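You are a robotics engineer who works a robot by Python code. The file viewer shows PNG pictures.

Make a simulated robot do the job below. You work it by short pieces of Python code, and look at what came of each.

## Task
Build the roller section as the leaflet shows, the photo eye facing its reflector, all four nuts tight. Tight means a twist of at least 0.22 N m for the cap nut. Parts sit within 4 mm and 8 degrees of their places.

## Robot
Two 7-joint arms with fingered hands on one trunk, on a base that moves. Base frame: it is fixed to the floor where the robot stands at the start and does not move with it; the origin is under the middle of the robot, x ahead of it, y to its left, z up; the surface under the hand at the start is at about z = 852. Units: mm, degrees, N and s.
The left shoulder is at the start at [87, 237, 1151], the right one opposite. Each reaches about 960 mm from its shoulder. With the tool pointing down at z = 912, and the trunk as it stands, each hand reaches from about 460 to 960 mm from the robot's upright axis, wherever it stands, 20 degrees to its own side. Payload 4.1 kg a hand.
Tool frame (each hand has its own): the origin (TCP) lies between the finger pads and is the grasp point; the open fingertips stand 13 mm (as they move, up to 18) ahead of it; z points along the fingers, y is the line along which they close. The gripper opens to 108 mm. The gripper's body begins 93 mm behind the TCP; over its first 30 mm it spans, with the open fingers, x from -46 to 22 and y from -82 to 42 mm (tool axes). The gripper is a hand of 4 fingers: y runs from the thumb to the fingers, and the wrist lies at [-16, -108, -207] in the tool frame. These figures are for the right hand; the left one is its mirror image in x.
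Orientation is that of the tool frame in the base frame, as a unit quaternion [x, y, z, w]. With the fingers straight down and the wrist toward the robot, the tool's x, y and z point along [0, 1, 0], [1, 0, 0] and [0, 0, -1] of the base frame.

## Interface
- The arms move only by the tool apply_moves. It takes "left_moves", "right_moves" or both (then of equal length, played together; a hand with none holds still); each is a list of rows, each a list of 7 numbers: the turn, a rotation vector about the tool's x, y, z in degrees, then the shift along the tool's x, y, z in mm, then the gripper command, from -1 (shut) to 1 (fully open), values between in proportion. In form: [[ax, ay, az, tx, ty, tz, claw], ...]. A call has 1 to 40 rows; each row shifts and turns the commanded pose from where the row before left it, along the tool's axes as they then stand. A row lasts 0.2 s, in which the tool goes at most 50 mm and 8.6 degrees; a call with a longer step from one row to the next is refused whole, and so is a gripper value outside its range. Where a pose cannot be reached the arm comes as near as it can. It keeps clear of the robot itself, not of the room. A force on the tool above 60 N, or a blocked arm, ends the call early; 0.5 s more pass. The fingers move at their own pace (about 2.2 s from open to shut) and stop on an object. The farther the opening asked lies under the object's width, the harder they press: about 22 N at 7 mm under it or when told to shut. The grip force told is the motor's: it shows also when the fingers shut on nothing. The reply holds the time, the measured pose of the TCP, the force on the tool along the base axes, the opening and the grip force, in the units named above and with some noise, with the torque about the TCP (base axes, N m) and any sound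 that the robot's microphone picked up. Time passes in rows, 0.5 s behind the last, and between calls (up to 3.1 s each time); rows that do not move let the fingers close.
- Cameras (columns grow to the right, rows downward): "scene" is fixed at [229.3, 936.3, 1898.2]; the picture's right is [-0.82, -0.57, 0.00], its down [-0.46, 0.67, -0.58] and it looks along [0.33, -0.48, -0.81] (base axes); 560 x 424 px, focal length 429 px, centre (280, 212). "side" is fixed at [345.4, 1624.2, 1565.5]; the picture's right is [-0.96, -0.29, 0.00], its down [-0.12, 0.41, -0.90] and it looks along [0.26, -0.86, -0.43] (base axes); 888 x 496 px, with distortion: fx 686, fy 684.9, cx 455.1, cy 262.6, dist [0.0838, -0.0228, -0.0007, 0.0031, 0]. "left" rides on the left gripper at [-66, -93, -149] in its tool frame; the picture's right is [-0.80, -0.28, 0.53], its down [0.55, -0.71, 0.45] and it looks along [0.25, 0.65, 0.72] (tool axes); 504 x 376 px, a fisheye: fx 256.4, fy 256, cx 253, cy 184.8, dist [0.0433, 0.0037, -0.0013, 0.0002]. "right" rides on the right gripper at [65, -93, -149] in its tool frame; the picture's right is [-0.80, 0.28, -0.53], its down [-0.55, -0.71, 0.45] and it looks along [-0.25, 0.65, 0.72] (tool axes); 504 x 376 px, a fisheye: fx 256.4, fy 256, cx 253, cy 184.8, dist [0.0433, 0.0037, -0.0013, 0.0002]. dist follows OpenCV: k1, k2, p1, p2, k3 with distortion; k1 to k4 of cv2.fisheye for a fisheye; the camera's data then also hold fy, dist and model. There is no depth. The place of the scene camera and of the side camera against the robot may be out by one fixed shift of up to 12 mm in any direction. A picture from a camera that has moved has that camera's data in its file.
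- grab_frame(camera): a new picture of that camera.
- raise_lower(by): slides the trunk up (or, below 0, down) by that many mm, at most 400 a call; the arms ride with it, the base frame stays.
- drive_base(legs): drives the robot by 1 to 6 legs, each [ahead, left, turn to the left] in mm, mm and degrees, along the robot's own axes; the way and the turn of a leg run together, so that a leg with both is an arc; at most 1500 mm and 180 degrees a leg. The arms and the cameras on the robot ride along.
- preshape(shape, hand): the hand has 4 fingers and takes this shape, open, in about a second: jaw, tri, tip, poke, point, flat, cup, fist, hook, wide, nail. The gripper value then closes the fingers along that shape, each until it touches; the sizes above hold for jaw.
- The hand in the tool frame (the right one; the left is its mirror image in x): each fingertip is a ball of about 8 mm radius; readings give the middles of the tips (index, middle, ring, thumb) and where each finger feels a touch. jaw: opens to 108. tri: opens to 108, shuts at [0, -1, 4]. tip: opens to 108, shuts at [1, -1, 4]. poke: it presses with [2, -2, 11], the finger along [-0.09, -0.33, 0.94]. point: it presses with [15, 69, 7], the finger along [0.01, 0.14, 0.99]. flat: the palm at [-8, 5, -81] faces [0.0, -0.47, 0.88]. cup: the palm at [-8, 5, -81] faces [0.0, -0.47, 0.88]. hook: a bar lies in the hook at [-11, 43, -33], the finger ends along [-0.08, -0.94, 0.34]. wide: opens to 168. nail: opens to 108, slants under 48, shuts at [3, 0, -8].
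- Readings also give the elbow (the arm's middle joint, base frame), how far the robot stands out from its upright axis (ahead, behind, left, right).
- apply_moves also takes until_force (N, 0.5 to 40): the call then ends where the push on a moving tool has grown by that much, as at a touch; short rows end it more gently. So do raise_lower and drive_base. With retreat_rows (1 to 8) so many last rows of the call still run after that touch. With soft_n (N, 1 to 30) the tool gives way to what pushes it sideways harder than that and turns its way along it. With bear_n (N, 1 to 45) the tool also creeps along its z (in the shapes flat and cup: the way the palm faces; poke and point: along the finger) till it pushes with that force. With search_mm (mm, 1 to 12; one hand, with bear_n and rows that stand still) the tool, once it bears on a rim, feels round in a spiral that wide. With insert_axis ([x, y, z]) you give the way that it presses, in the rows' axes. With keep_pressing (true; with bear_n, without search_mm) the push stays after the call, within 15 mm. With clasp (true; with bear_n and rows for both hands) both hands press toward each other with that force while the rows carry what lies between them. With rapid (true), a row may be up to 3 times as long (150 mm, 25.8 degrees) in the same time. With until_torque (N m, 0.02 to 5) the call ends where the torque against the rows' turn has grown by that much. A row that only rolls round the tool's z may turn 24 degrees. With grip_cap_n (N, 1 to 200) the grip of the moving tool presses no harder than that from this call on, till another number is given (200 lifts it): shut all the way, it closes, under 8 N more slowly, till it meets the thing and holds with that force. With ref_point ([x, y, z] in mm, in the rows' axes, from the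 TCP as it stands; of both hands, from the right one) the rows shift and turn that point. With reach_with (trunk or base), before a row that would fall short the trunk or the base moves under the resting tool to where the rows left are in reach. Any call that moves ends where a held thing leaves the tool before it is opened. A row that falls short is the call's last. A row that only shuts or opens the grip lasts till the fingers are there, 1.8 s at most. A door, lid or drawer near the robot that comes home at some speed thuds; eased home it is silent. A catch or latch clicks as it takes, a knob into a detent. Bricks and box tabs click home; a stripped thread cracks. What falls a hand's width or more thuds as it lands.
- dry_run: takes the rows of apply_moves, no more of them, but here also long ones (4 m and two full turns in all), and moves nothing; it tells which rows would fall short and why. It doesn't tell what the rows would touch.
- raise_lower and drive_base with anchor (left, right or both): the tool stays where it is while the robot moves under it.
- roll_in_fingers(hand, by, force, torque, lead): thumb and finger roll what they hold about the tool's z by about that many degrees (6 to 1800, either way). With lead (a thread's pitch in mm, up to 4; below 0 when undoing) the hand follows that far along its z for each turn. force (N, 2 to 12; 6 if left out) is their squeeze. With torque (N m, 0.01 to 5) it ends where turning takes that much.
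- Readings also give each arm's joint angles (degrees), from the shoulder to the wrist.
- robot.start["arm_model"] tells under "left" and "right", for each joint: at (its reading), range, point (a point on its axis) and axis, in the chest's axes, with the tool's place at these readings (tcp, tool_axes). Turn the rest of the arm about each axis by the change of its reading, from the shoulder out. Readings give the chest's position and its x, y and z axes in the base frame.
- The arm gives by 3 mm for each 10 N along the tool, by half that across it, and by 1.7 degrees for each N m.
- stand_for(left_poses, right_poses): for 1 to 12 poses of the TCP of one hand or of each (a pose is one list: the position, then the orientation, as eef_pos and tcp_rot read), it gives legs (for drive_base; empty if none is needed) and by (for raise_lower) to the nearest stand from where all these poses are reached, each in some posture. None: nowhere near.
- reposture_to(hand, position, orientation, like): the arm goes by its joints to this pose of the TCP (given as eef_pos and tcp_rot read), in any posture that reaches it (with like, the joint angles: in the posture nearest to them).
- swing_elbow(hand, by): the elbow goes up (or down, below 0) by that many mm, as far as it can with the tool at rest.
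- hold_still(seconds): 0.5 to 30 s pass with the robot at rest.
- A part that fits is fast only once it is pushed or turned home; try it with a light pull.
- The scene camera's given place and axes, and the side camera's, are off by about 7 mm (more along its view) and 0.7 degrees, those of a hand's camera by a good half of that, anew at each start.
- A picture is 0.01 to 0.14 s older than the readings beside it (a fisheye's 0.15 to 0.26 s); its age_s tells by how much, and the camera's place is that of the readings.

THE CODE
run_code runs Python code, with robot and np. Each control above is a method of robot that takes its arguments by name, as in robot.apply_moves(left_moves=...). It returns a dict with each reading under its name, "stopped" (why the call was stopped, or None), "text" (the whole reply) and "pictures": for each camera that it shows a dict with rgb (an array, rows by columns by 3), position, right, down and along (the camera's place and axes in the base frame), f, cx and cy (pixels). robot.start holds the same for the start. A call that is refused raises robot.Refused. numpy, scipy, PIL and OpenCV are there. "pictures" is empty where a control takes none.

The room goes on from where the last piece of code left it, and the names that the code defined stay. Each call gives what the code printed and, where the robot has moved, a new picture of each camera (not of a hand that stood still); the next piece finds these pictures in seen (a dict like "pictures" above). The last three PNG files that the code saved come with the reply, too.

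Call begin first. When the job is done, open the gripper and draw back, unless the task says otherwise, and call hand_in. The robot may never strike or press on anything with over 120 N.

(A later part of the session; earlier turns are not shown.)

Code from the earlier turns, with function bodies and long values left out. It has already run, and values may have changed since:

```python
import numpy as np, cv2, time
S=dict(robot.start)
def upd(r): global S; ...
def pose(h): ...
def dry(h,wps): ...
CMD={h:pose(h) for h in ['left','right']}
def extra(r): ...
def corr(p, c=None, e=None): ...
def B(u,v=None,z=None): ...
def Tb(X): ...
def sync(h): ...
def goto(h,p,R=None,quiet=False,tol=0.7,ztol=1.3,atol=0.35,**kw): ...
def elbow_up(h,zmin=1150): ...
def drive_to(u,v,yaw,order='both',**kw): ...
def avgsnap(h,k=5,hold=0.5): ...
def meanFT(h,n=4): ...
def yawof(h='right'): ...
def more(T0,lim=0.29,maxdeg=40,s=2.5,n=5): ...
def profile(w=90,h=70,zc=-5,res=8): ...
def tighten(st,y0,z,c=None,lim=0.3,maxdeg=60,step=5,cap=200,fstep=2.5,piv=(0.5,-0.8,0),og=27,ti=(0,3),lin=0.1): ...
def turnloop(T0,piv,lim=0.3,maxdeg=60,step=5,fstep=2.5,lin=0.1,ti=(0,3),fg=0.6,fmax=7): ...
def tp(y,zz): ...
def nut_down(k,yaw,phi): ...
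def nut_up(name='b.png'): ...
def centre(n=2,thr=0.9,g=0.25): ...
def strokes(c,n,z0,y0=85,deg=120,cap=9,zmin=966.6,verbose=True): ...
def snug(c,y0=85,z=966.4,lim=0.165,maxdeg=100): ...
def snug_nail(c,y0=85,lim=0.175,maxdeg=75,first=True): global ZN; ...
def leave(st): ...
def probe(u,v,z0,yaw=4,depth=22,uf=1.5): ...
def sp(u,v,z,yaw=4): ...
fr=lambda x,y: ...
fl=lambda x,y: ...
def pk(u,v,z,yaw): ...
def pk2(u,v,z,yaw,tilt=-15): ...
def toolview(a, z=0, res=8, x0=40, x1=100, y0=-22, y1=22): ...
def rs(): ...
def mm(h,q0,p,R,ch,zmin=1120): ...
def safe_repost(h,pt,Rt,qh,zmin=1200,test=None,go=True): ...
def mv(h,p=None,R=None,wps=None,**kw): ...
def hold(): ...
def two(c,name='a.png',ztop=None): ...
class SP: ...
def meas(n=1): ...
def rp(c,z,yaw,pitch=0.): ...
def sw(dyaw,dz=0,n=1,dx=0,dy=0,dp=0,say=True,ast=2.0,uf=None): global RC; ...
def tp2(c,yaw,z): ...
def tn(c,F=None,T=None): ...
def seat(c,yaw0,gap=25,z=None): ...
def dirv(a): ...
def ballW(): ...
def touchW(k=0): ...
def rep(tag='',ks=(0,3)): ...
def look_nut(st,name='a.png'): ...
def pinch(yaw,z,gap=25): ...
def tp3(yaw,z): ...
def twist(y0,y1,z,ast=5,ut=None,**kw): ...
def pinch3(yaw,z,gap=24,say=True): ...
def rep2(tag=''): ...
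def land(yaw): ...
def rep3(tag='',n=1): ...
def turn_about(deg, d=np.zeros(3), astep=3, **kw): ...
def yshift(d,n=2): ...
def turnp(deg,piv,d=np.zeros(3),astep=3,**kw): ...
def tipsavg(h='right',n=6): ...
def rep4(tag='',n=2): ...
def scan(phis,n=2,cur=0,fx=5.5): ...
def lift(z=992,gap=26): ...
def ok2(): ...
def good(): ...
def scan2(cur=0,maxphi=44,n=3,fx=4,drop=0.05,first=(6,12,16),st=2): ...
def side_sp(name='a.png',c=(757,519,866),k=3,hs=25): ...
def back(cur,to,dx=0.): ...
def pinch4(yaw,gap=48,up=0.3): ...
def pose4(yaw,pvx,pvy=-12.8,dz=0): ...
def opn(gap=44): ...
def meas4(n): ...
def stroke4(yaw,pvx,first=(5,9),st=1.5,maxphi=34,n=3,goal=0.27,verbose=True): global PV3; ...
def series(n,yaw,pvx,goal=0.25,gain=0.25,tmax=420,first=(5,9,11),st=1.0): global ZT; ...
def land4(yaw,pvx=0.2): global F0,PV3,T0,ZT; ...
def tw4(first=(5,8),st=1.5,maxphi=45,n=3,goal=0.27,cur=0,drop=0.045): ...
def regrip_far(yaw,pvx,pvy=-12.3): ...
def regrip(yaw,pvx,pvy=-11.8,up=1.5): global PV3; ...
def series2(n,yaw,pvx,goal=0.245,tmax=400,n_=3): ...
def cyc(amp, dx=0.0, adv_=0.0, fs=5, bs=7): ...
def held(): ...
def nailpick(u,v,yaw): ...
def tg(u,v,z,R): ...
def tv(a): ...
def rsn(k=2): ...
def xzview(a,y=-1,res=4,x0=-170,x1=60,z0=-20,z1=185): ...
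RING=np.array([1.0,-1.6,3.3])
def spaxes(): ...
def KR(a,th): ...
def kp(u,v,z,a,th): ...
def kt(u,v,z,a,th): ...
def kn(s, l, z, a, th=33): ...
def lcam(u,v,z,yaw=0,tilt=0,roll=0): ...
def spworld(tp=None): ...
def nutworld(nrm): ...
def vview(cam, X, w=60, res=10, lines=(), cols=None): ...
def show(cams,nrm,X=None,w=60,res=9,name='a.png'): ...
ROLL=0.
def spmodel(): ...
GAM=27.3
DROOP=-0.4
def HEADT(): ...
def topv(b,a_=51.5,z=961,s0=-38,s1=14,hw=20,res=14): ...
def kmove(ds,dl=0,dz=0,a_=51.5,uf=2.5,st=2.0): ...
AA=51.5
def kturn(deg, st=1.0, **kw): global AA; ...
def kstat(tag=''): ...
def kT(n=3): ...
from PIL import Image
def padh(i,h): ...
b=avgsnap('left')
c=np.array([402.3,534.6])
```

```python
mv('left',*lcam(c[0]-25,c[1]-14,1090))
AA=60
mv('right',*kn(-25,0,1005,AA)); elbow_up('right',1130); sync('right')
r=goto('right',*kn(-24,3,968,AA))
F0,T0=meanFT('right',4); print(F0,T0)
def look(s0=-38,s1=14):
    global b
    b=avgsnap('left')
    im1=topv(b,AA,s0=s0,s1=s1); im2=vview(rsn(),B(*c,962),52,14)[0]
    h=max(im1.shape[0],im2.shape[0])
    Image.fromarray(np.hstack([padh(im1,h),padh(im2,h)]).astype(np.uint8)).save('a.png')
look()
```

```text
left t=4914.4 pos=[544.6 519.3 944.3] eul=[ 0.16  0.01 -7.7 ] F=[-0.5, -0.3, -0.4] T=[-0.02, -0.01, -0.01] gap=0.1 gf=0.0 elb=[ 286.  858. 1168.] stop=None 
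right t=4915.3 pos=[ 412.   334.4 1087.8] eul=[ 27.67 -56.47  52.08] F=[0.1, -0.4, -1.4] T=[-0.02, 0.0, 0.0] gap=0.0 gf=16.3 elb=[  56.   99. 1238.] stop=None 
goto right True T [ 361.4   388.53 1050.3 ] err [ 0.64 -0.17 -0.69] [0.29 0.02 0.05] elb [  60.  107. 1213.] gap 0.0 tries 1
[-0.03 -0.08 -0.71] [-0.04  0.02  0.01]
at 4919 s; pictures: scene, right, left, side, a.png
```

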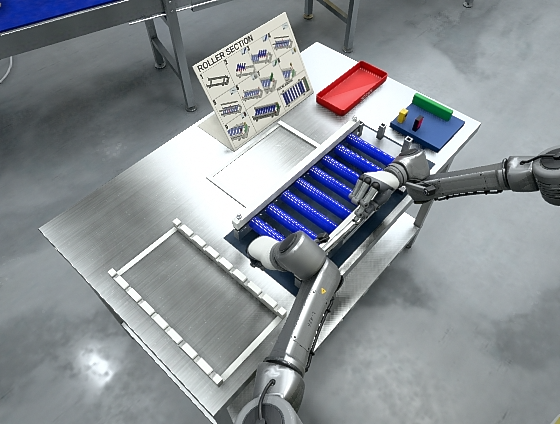

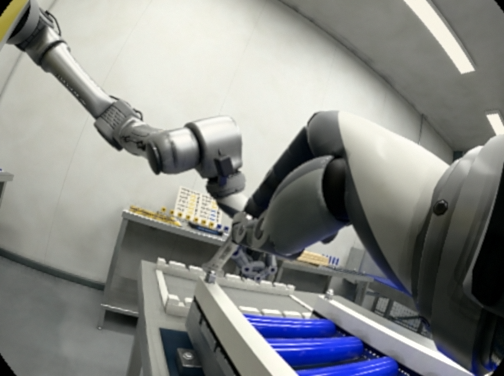

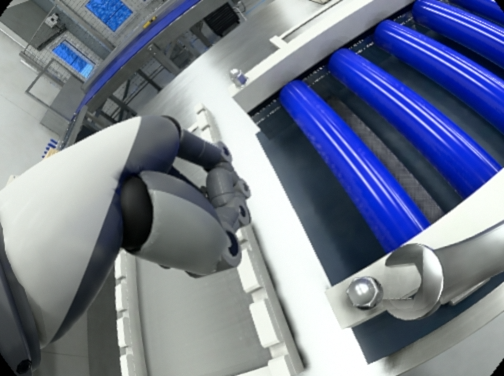

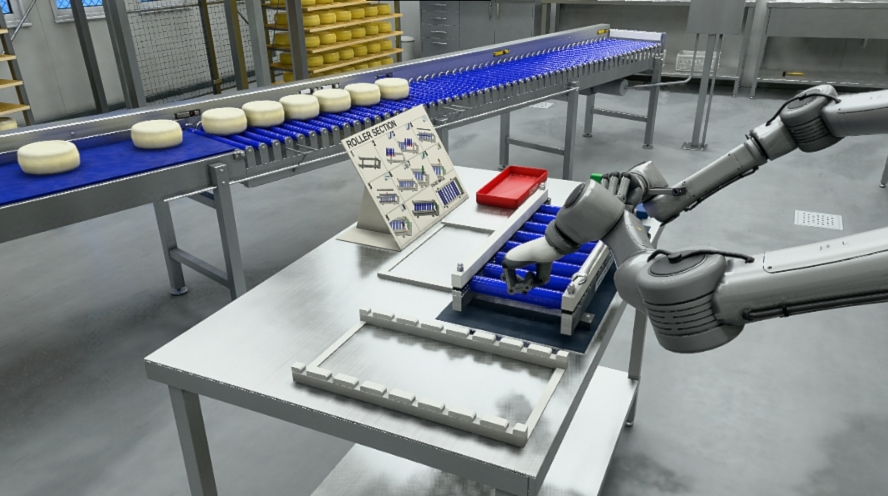

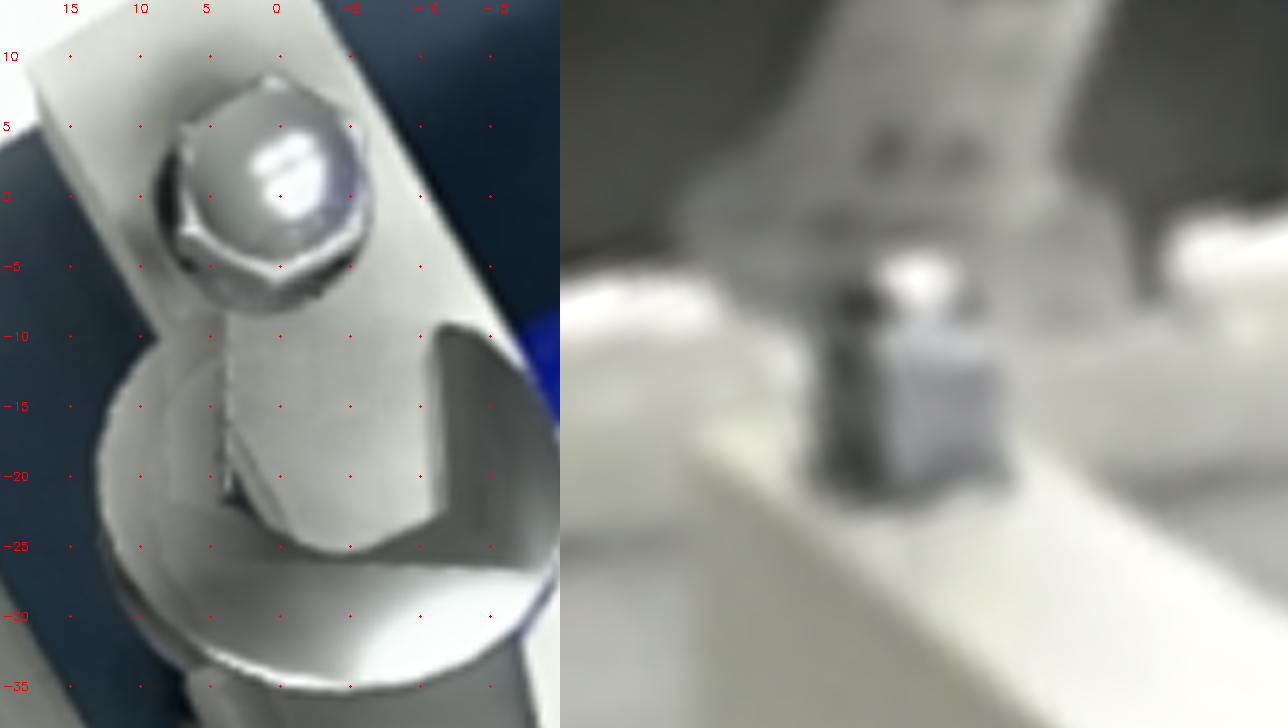

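```python
r=goto('right',*kn(-24,6.3,958.5,AA))
print(kT(2))
look()
```

```text
goto right True T [ 359.3   390.66 1039.9 ] err [-0.18 -0.55  0.21] [0.29 0.02 0.05] elb [  61.  108. 1209.] gap 0.0 tries 0
(np.float64(0.03672369582181735), array([-0.04, -0.23,  0.02]))
at 4921 s; pictures: scene, right, side, a.png
```

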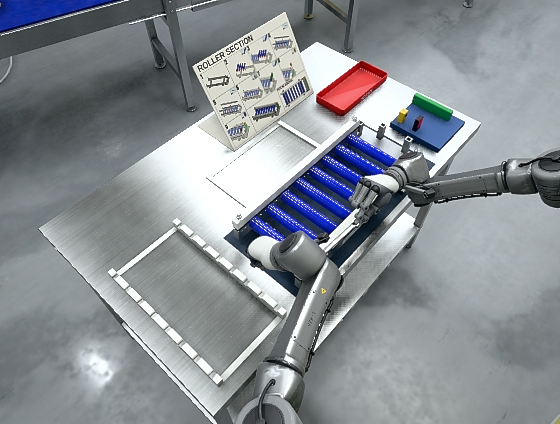

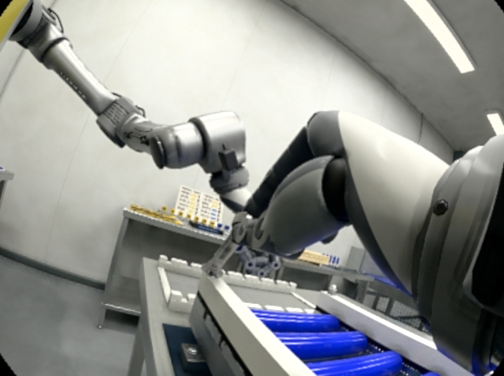

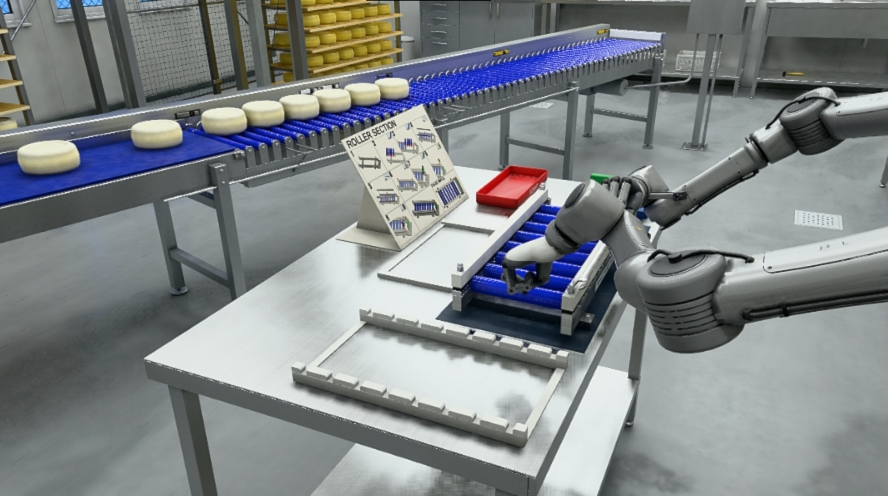

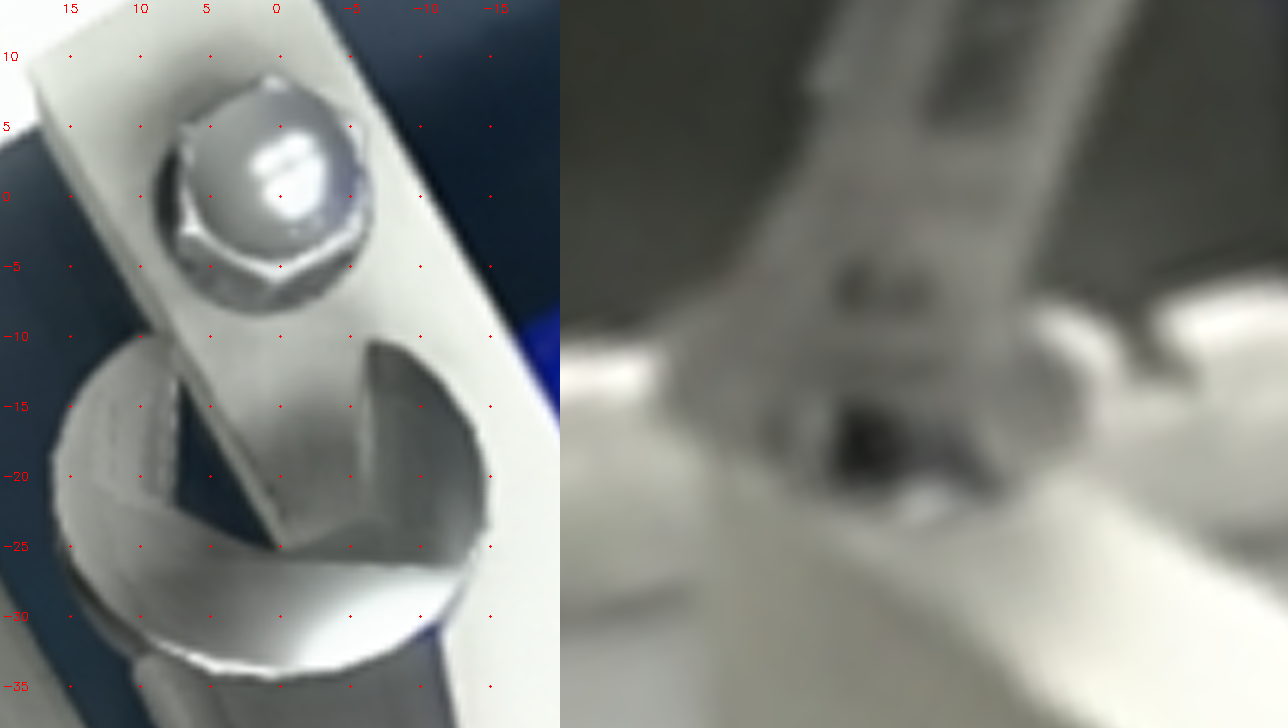

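```python
kturn(3); AA=60.5
kmove(0,1.0,0,a_=AA,uf=None)
r=kmove(18,0,0,a_=AA,uf=2.5,st=2.0); print(r['stopped'],extra(r)); print(kT(3), Tb(pose('right')[0]))
look()
```

```text
None 
(np.float64(0.01496945084097799), array([0.35, 0.03, 0.04])) [ 374.17  403.77 1040.4 ]
at 4928 s; pictures: scene, right, side, a.png
```

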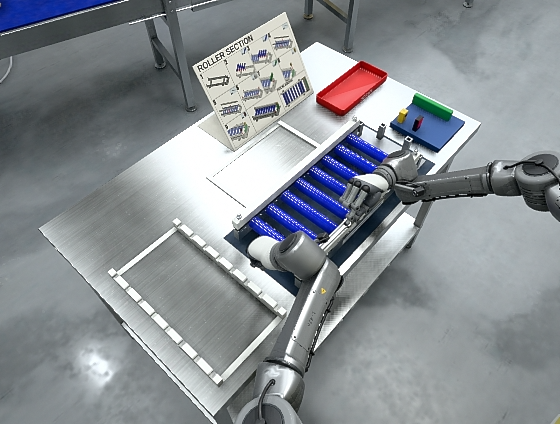

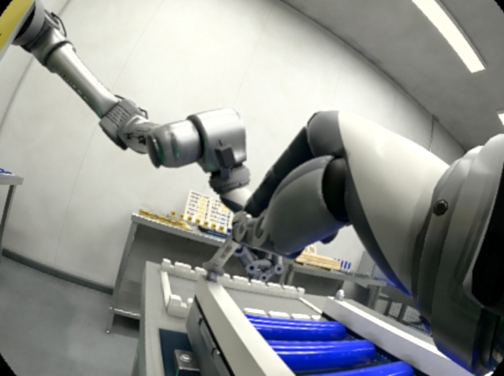

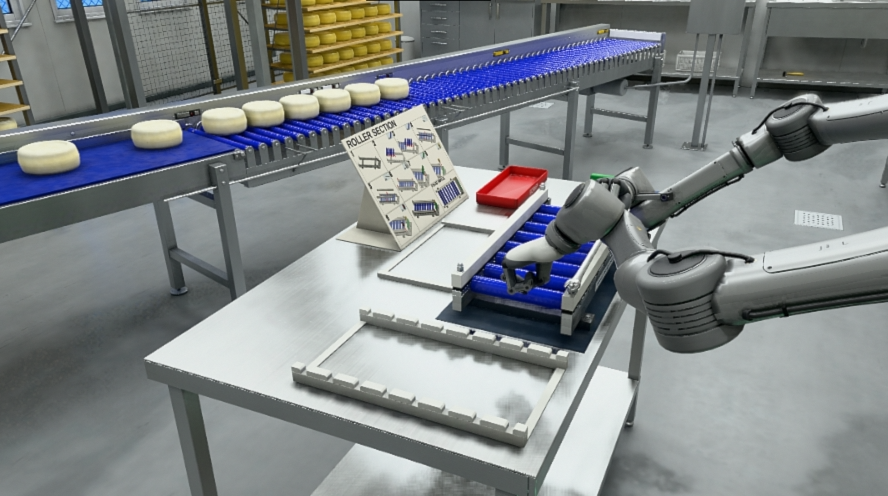

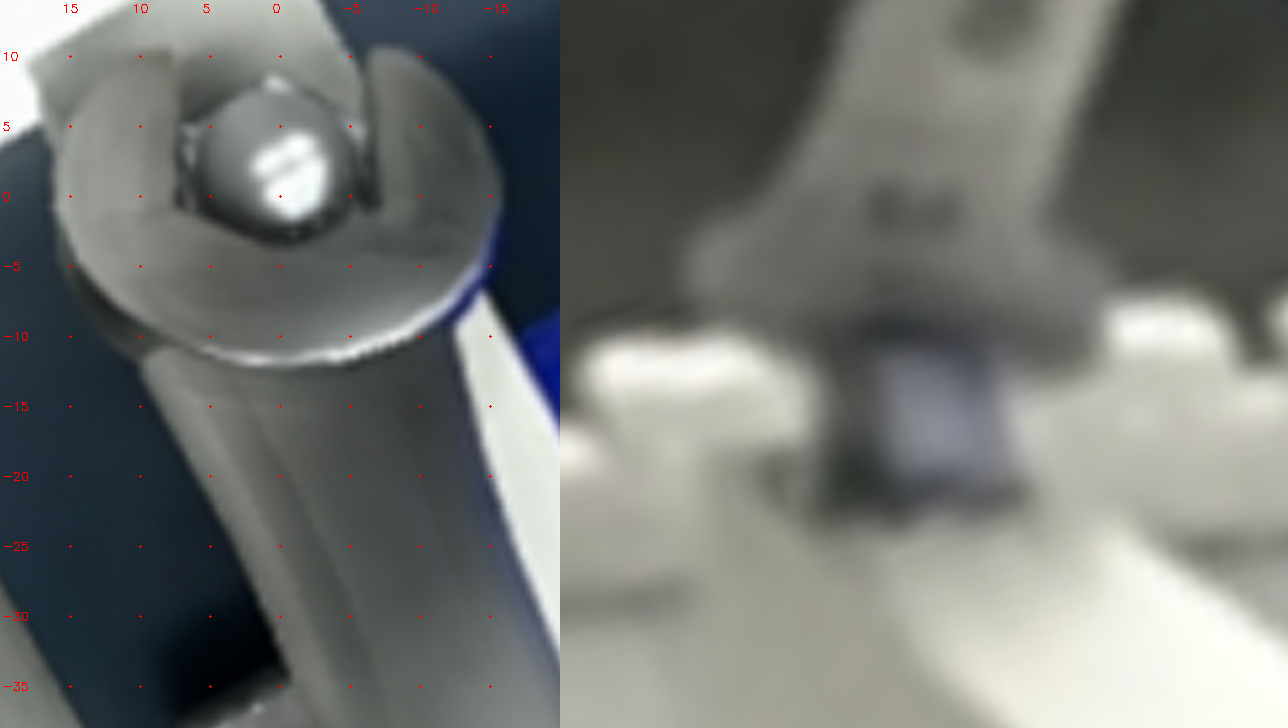

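```python
kmove(-2.5,0,0,a_=AA,uf=None)
r=kmove(0,0,-4,a_=AA,uf=1.5,st=1.0); print(r['stopped'],extra(r)); print(kT(3), Tb(pose('right')[0]))
look()
print(Tb(corr(rsn())['position']))
```

```text
None 
(np.float64(-0.02894316060118812), array([0.1 , 0.11, 0.1 ])) [ 373.55  403.19 1036.1 ]
[ 298.98  221.07 1041.62]
at 4932 s; pictures: scene, right, side, a.png
```

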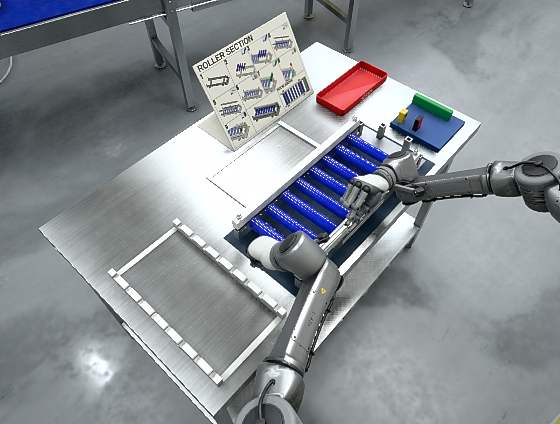

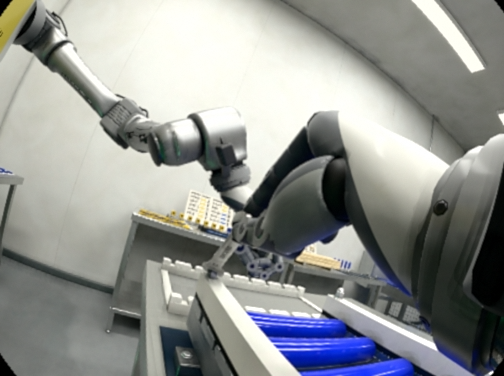

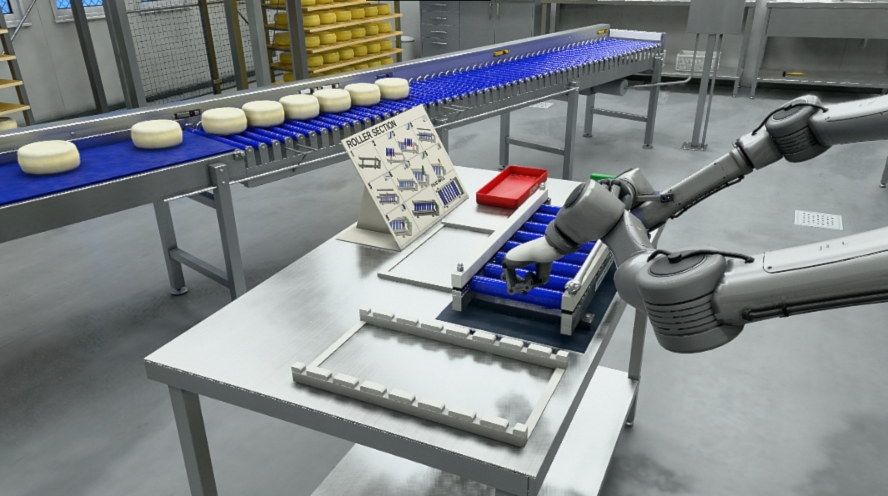

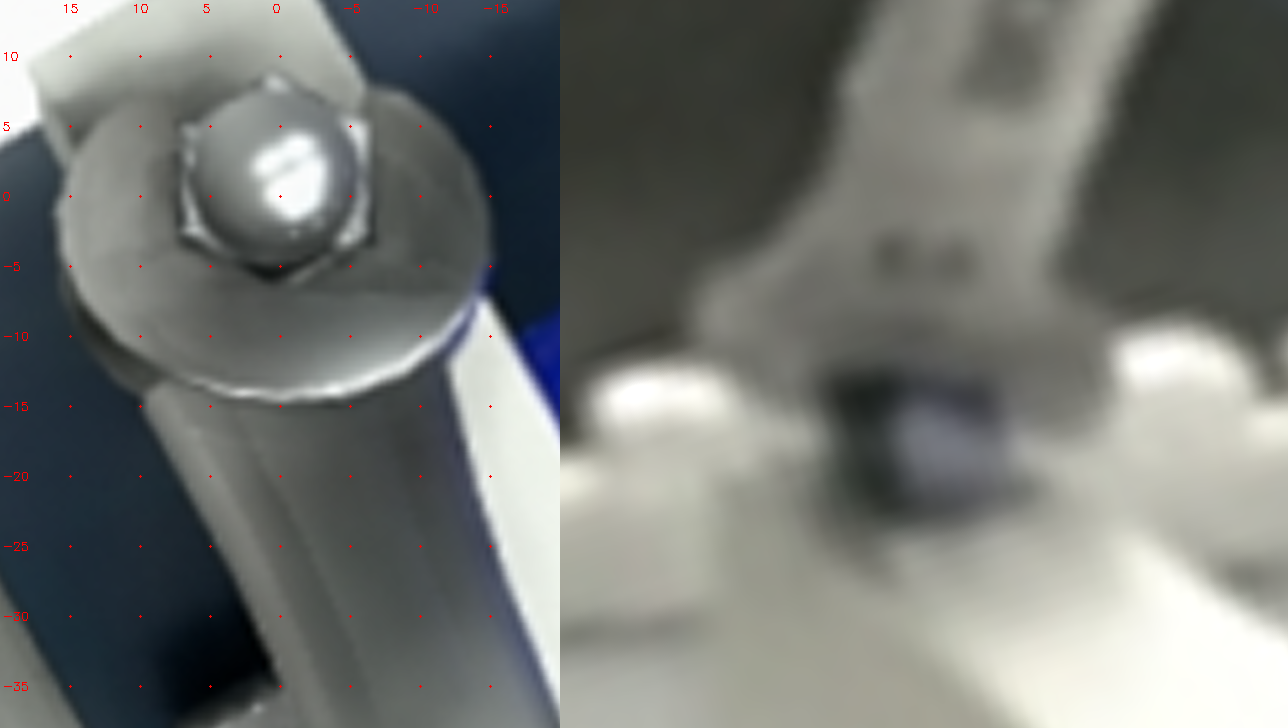

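```python
r=kmove(0.5,0,-1.5,a_=AA,uf=1.5,st=1.0); print(r['stopped'],kT(2))
def load(lim=0.32,maxdeg=20,big=2.0,small=1.0):
    tot=0; T=0
    while tot<maxdeg:
        d=big if T<0.2 else small
        r=kturn(-d); tot+=d
        T,F=kT(2)
        if T>lim-0.04: T,F=kT(5)
        print('AA %.1f T %.3f'%(AA,T),F,r['stopped'] or '')
        if r['stopped'] or T>lim or abs(F[0])>5 or abs(F[2])>5: break
    return T
load(0.32,14)
look()
```

```text
None (np.float64(-0.014716884957992993), array([0.  , 0.15, 0.04]))
AA 58.5 T -0.009 [-0.38 -0.05  0.28] 
AA 56.5 T 0.206 [ 0.4  -1.62 -0.19] 
AA 55.5 T 0.195 [ 0.67 -1.43 -0.66] 
AA 53.5 T 0.251 [ 0.08 -2.08  0.13] 
AA 52.5 T 0.321 [ 1.95 -1.92 -1.19]
at 4946 s; pictures: scene, right, side, a.png
```

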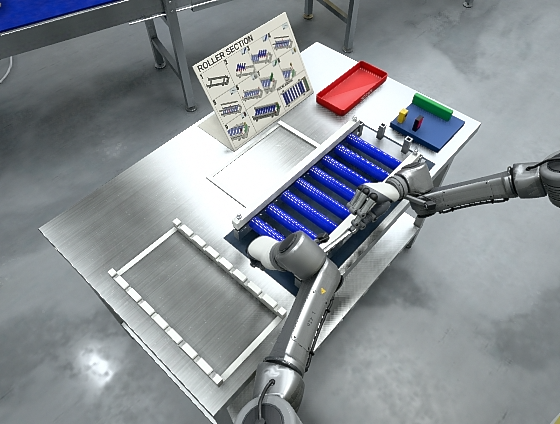

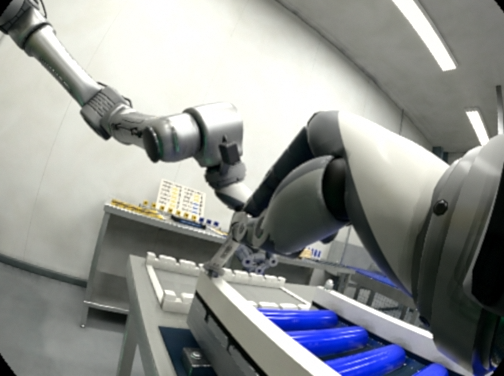

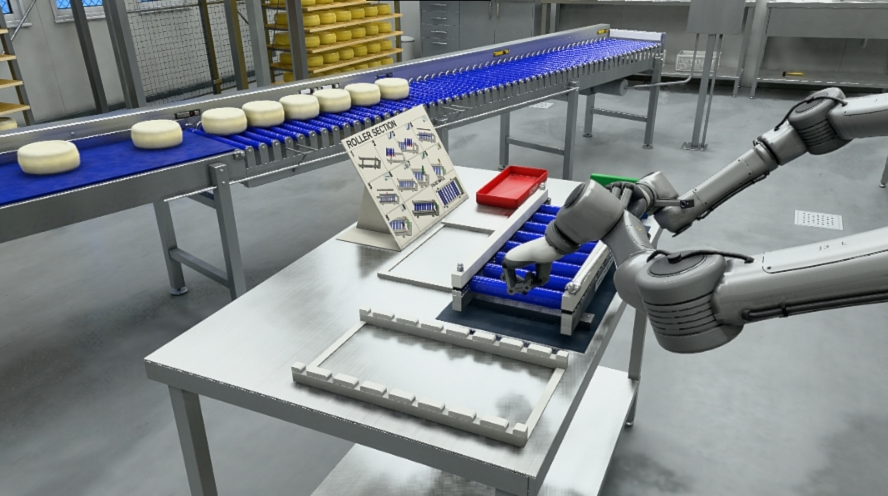

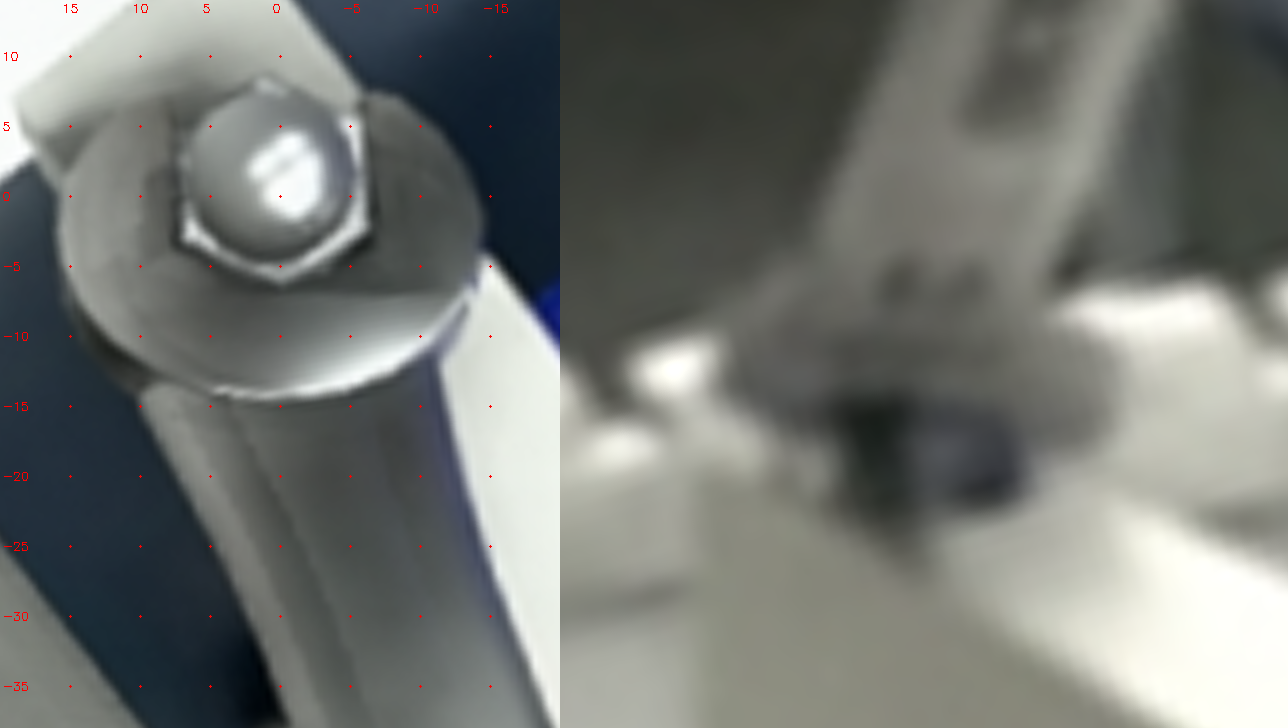

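```python
r=kmove(0.8,0,-0.3,a_=AA,uf=None); print(kT(4))
r=kturn(-0.7); print(AA,kT(5), extra(r))
look()
```

```text
(np.float64(0.1970044288979529), array([-0.05, -1.53,  0.22]))
51.8 (np.float64(0.35862286998008713), array([ 0.24, -2.59,  0.05]))
at 4953 s; pictures: scene, side, a.png
```

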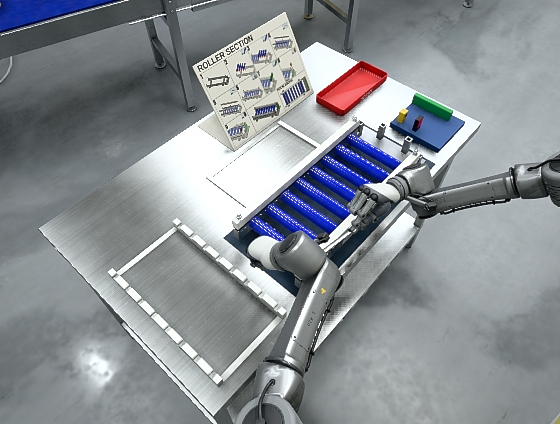

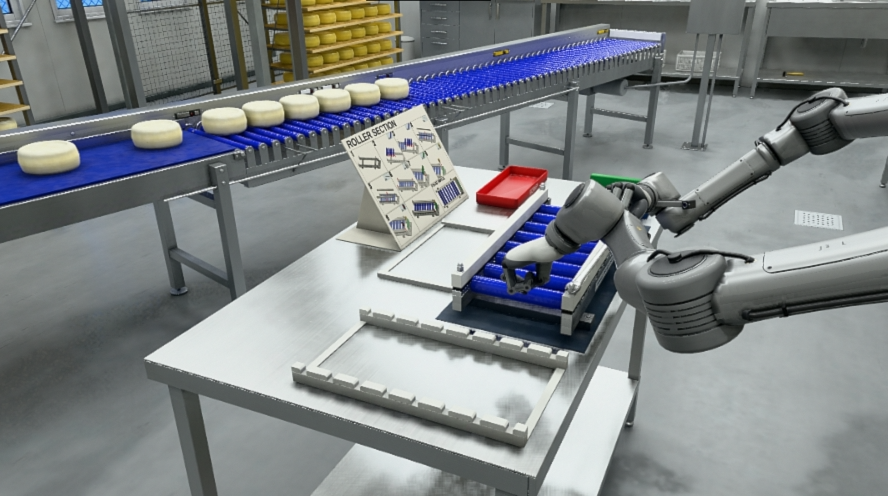

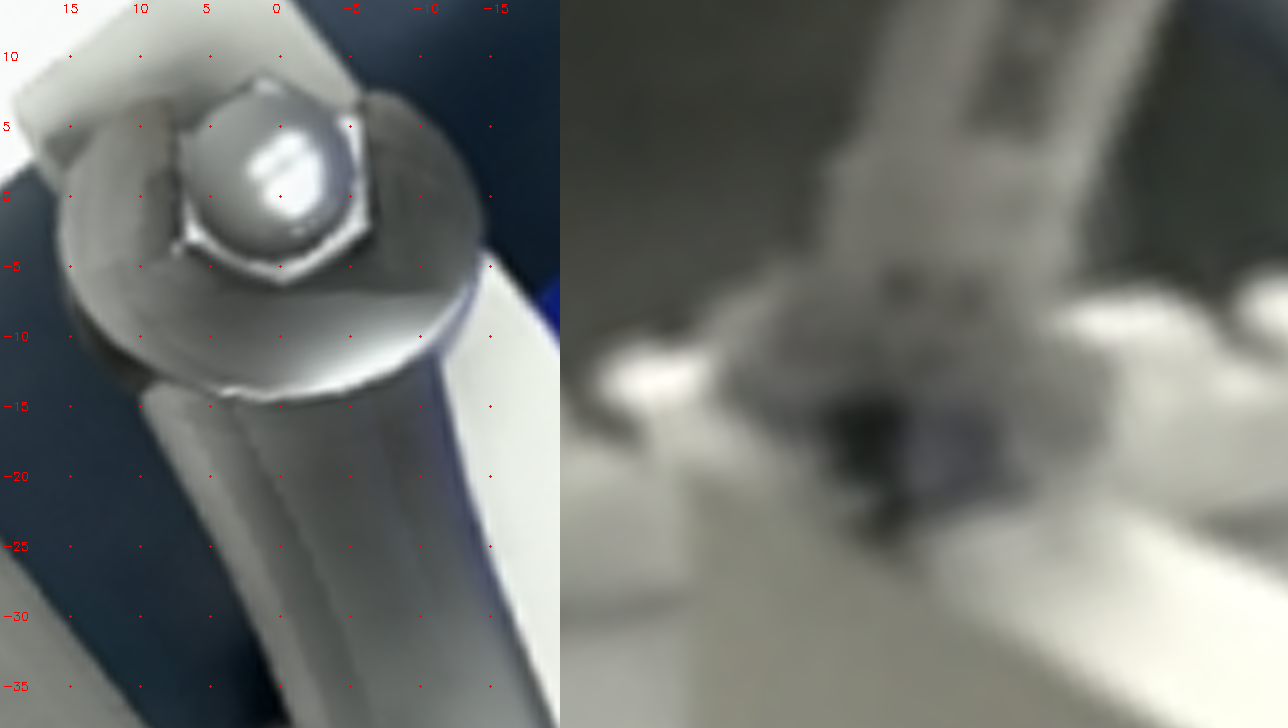

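```python
r=kturn(2.0); print(AA,kT(3))
T,F=kT(2)
if T>0.06: r=kturn(1.2); print(AA,kT(3))
r=kmove(-8,0,1.5,a_=57,uf=None); print(kT(2))
r=kmove(-14,0,4,a_=57,uf=None); print(kT(4), hold())
look()
NL_DONE=(58,0.36)
```

```text
53.8 (np.float64(0.055386542073305095), array([-0.24, -0.39,  0.22]))
(np.float64(0.14998500788850455), array([10.01,  1.29, -4.72]))
(np.float64(-0.0031736582589793868), array([ 0.  ,  0.09, -0.03])) ([[2.6, 1.8, -1.4], None, [1.6, -3.8, 1.2]], 0.0, 16.7)
at 4963 s; pictures: scene, right, side, a.png
```

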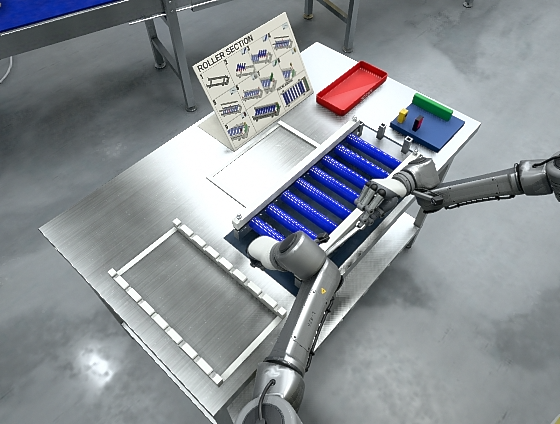

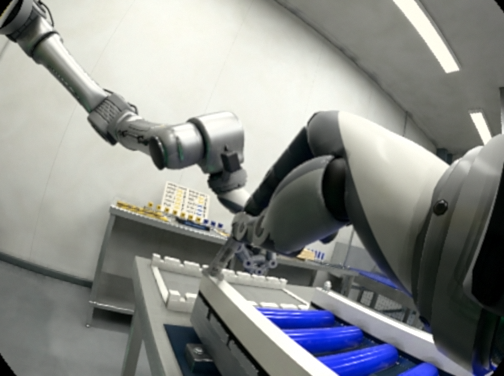

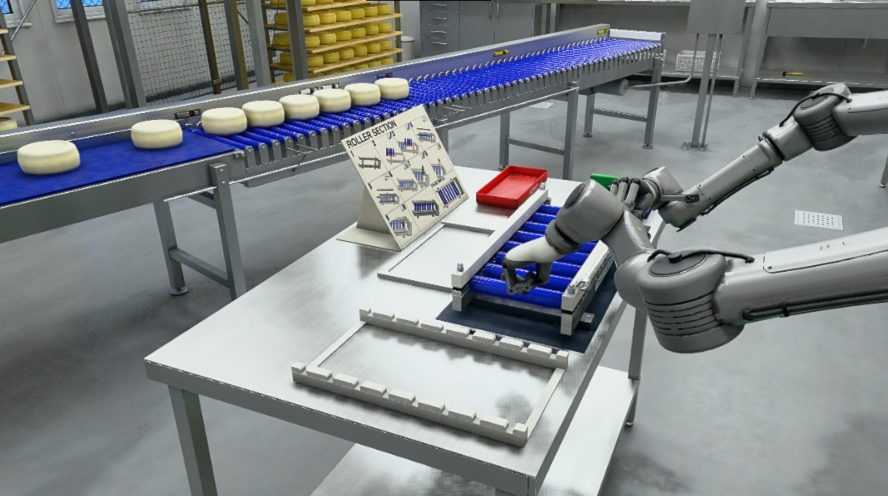

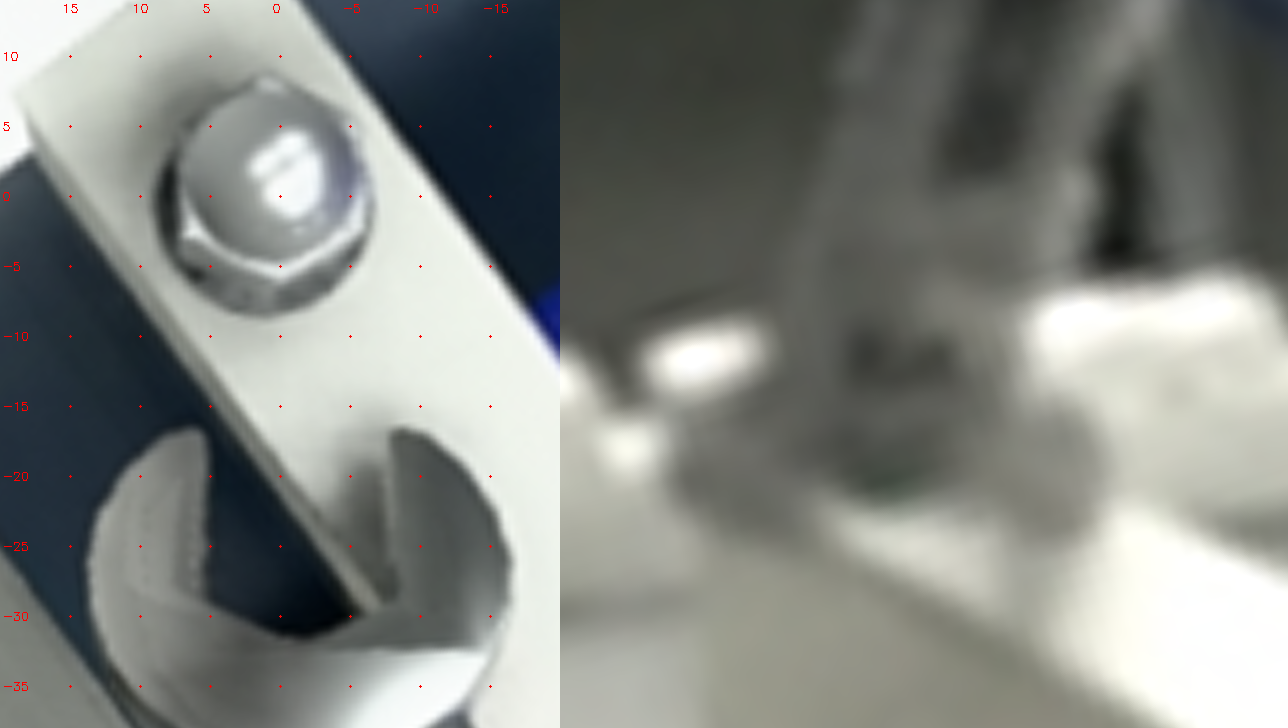

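```python
r=kmove(-3,0,50,a_=AA,uf=None,st=6)
mv('left',*lcam(c[0]-25,c[1]-14,1170))
print(hold(), Tb(S['right_elbow']), Tb(S['left_elbow']))
drive_to(-290,120,0)
print(hold(), Tb(pose('right')[0]), Tb(pose('left')[0]), S['chest position'])
c=np.array([402.7,10.5])
for a in (55,40,25,10,-5,-15):
    print(a, dry('right',[kn(-25,0,1005,55),kn(0,0,958,55)]+[kn(0,0,958,x) for x in np.arange(50,a-1,-5)])[:200])
print(dry('left',[lcam(c[0]-25,c[1]-14,1100)])[:200])
```

```text
left t=4966.6 pos=[ 544.8  518.2 1021.7] eul=[ 0.09 -0.08 -7.7 ] F=[0.2, -0.4, 0.5] T=[-0.01, 0.02, 0.0] gap=0.1 gf=0.1 elb=[ 300.  867. 1204.] stop=None 
([[3.3, 2.5, -1.4], None, [2.4, -2.9, 0.8]], 0.0, 16.8) [  12.55   81.82 1241.5 ] [ 181.31  899.5  1204.5 ]
base [-291.78  125.03] -0.3 None 
([None, None, [2.2, -4.3, 1.2]], 0.0, 17.4) [ 325.78 -131.64 1090.8 ] [ 451.59   68.52 1021.2 ] [-264.9, 158.1, 1310.0]
55 every row is in reach
right fingertips at the last pose, as now bent (base frame): [[348.0, -155.0, 1041.0], [345.0, -219.0, 1066.0], [359.0, -232.0, 1064.0], [345.0, -160.0, 1035.0]]
40 every row is in reach
right fingertips at the last pose, as now bent (base frame): [[321.0, -138.0, 1041.0], [301.0, -198.0, 1066.0], [312.0, -215.0, 1064.0], [316.0, -142.0, 1035.0]]
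25 every row is in reach
right fingertips at the last pose, as now bent (base frame): [[299.0, -114.0, 1041.0], [265.0, -167.0, 1066.0], [270.0, -186.0, 1064.0], [294.0, -116.0, 1035.0]]
10 every row is in reach
right fingertips at the last pose, as now bent (base frame): [[284.0, -85.0, 1041.0], [237.0, -127.0, 1066.0], [238.0, -147.0, 1064.0], [279.0, -86.0, 1035.0]]
-5 every row is in reach
right fingertips at the last pose, as now bent (base frame): [[278.0, -53.0, 1041.0], [221.0, -82.0, 1066.0], [217.0, -101.0, 1064.0], [272.0, -53.0, 1035.0]]
-15 every row is in reach
right fingertips at the last pose, as now bent (base frame): [[278.0, -31.0, 1041.0], [217.0, -50.0, 1066.0], [209.0, -68.0, 1064.0], [272.0, -30.0, 1035.0]]
every row is in reach
left fingertips at the last pose, as now bent (base frame): [[483.0, -10.0, 971.0], [469.0, 10.0, 1013.0], [468.0, 27.0, 1019.0], [499.0, -14.0, 989.0]]
at 4971 s; pictures: scene, right, left, side
```

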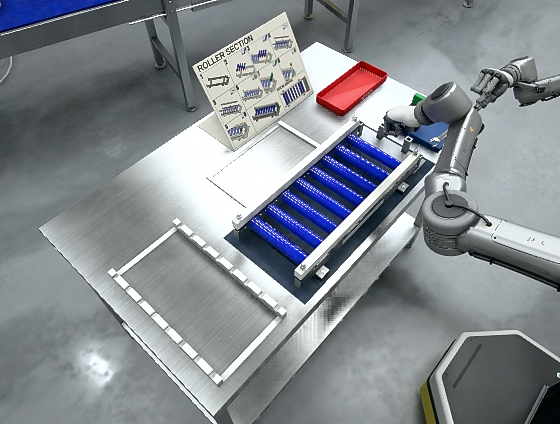

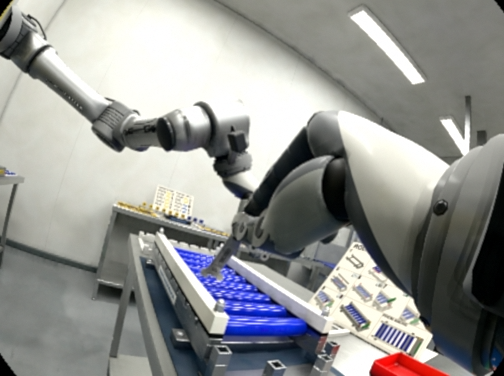

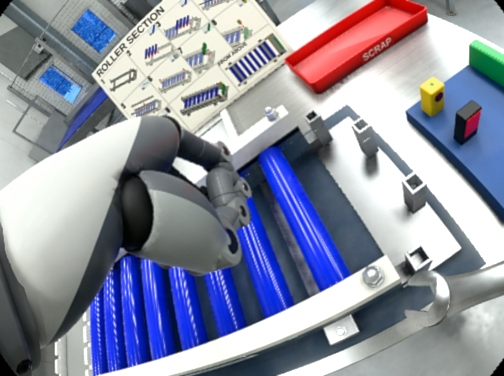

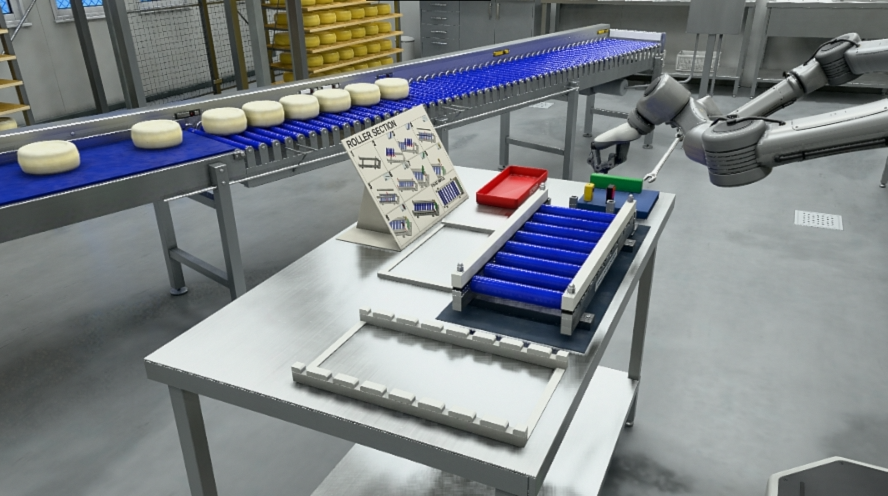

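```python
mv('left',*lcam(c[0]-25,c[1]-14,1100))
AA=52
mv('right',*kn(-25,5,1005,AA+3)); elbow_up('right',1130); sync('right')
r=goto('right',*kn(-23,6,968,AA+3))
F0,T0=meanFT('right',4); print(F0,T0,hold())
look()
```

```text
left t=4971.6 pos=[474.1  -1.4 952.4] eul=[-0.17  0.15 -7.46] F=[0.1, -0.2, -0.1] T=[0.0, 0.04, 0.0] gap=0.1 gf=0.1 elb=[ 200.  330. 1174.] stop=None 
right t=4972.2 pos=[ 327.3 -175.2 1086.7] eul=[ 27.63 -56.86  47.02] F=[0.8, -0.8, 0.1] T=[-0.04, 0.03, -0.01] gap=0.0 gf=17.1 elb=[ -50. -422. 1235.] stop=None 
goto right True T [ 348.37 -128.58 1050.4 ] err [-0.44 -0.42 -0.79] [0.14 0.06 0.26] elb [ -45. -410. 1211.] gap 0.0 tries 2
[ 0.09  0.13 -0.8 ] [-0.05  0.03 -0.01] ([None, None, [1.4, -4.4, 0.5]], 0.0, 17.2)
at 4977 s; pictures: scene, right, left, side, a.png
```

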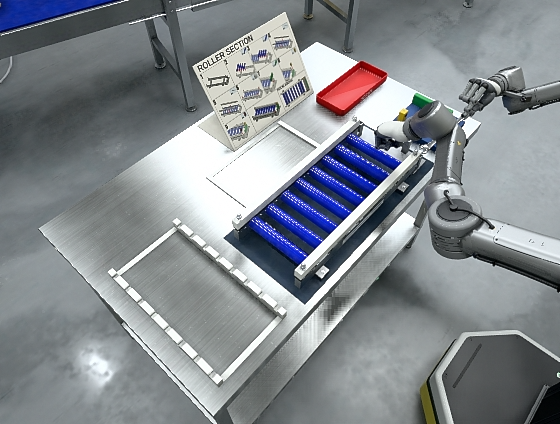

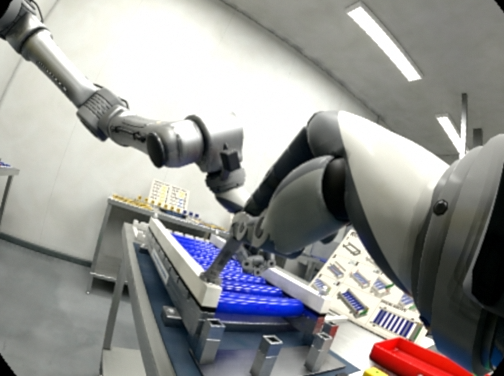

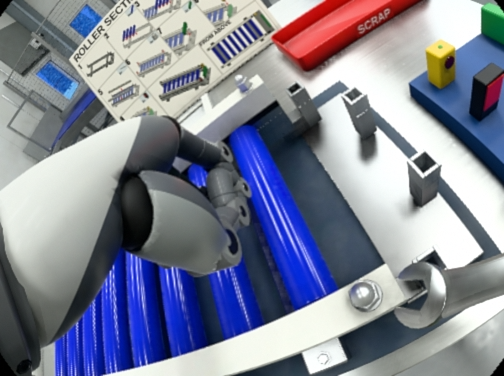

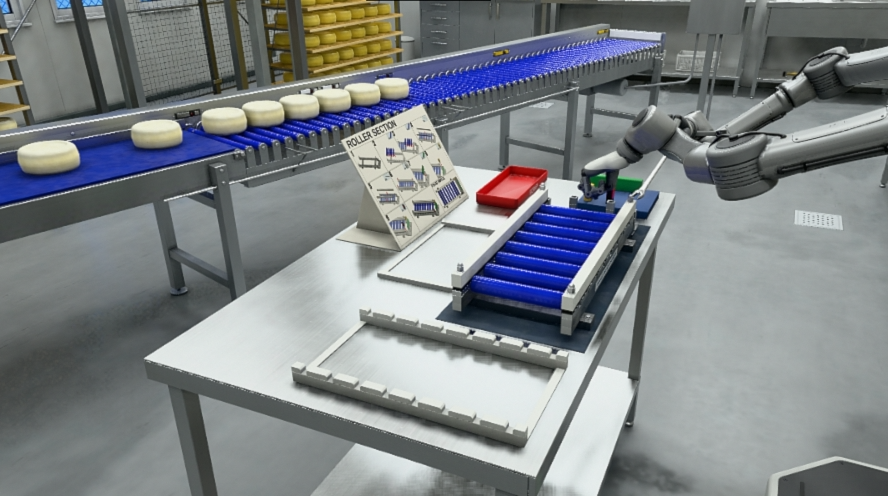

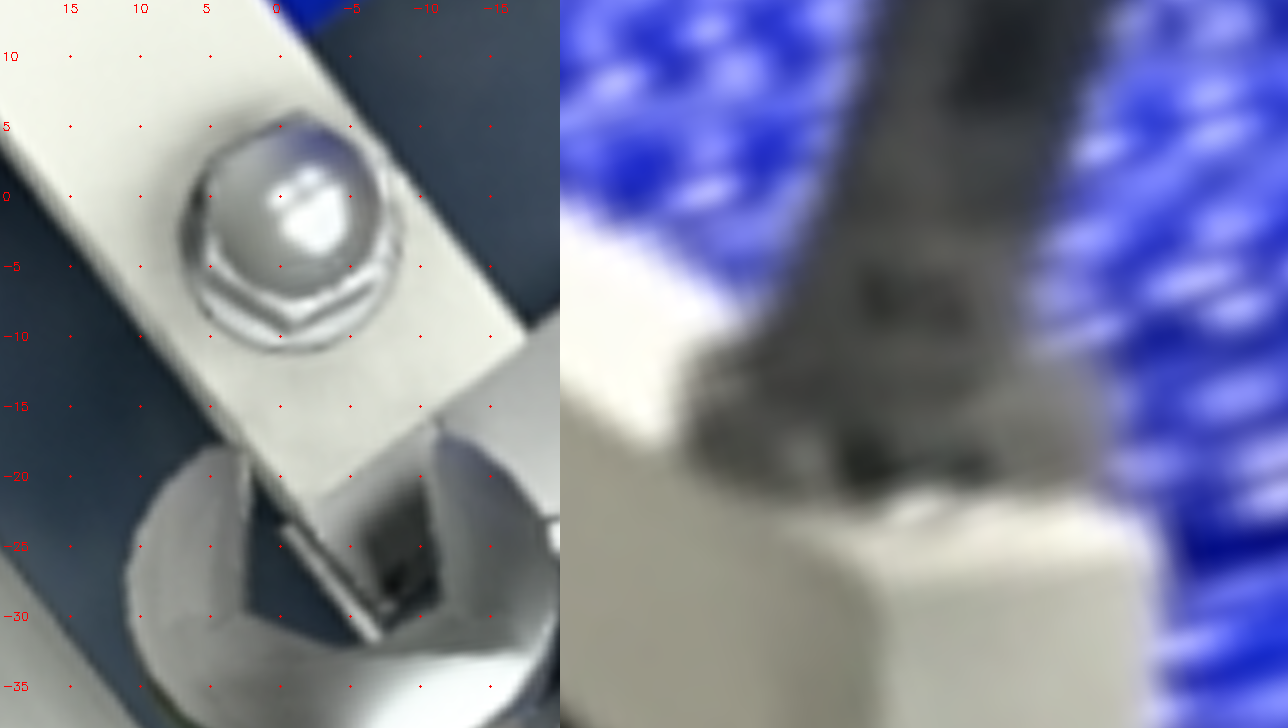

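```python
print(RING,GAM,DROOP,ROLL)
a=rsn(4)
p,R=pose('right')
im=vview(a,p+R.apply([0,0,30]),150,6)[0]
s=avgsnap('side',3,0) if False else None
Image.fromarray(im.astype(np.uint8)).save('a.png')
for i in range(3):
    upd(robot.hold_still(seconds=0.5)); print(S['right_touch'],S['right_fingertips'],S['right_finger_gap'])
```

```text
[ 1.  -1.6  3.3] 27.3 -0.4 0.0
[None, None, None, [1.4, -4.4, 0.5]] [[2.0, 3.0, 4.3], [-9.3, -3.1, -62.0], [-27.1, -5.2, -71.2], [2.5, -4.9, 1.5]] 0.0
[None, None, None, [1.4, -4.4, 0.5]] [[2.0, 3.0, 4.3], [-9.3, -3.1, -62.0], [-27.1, -5.2, -71.2], [2.5, -4.9, 1.5]] 0.0
[None, None, None, [1.4, -4.4, 0.5]] [[2.0, 3.0, 4.3], [-9.3, -3.1, -62.0], [-27.1, -5.2, -71.2], [2.5, -4.9, 1.5]] 0.0
at 4978 s; pictures: scene, side, a.png
```

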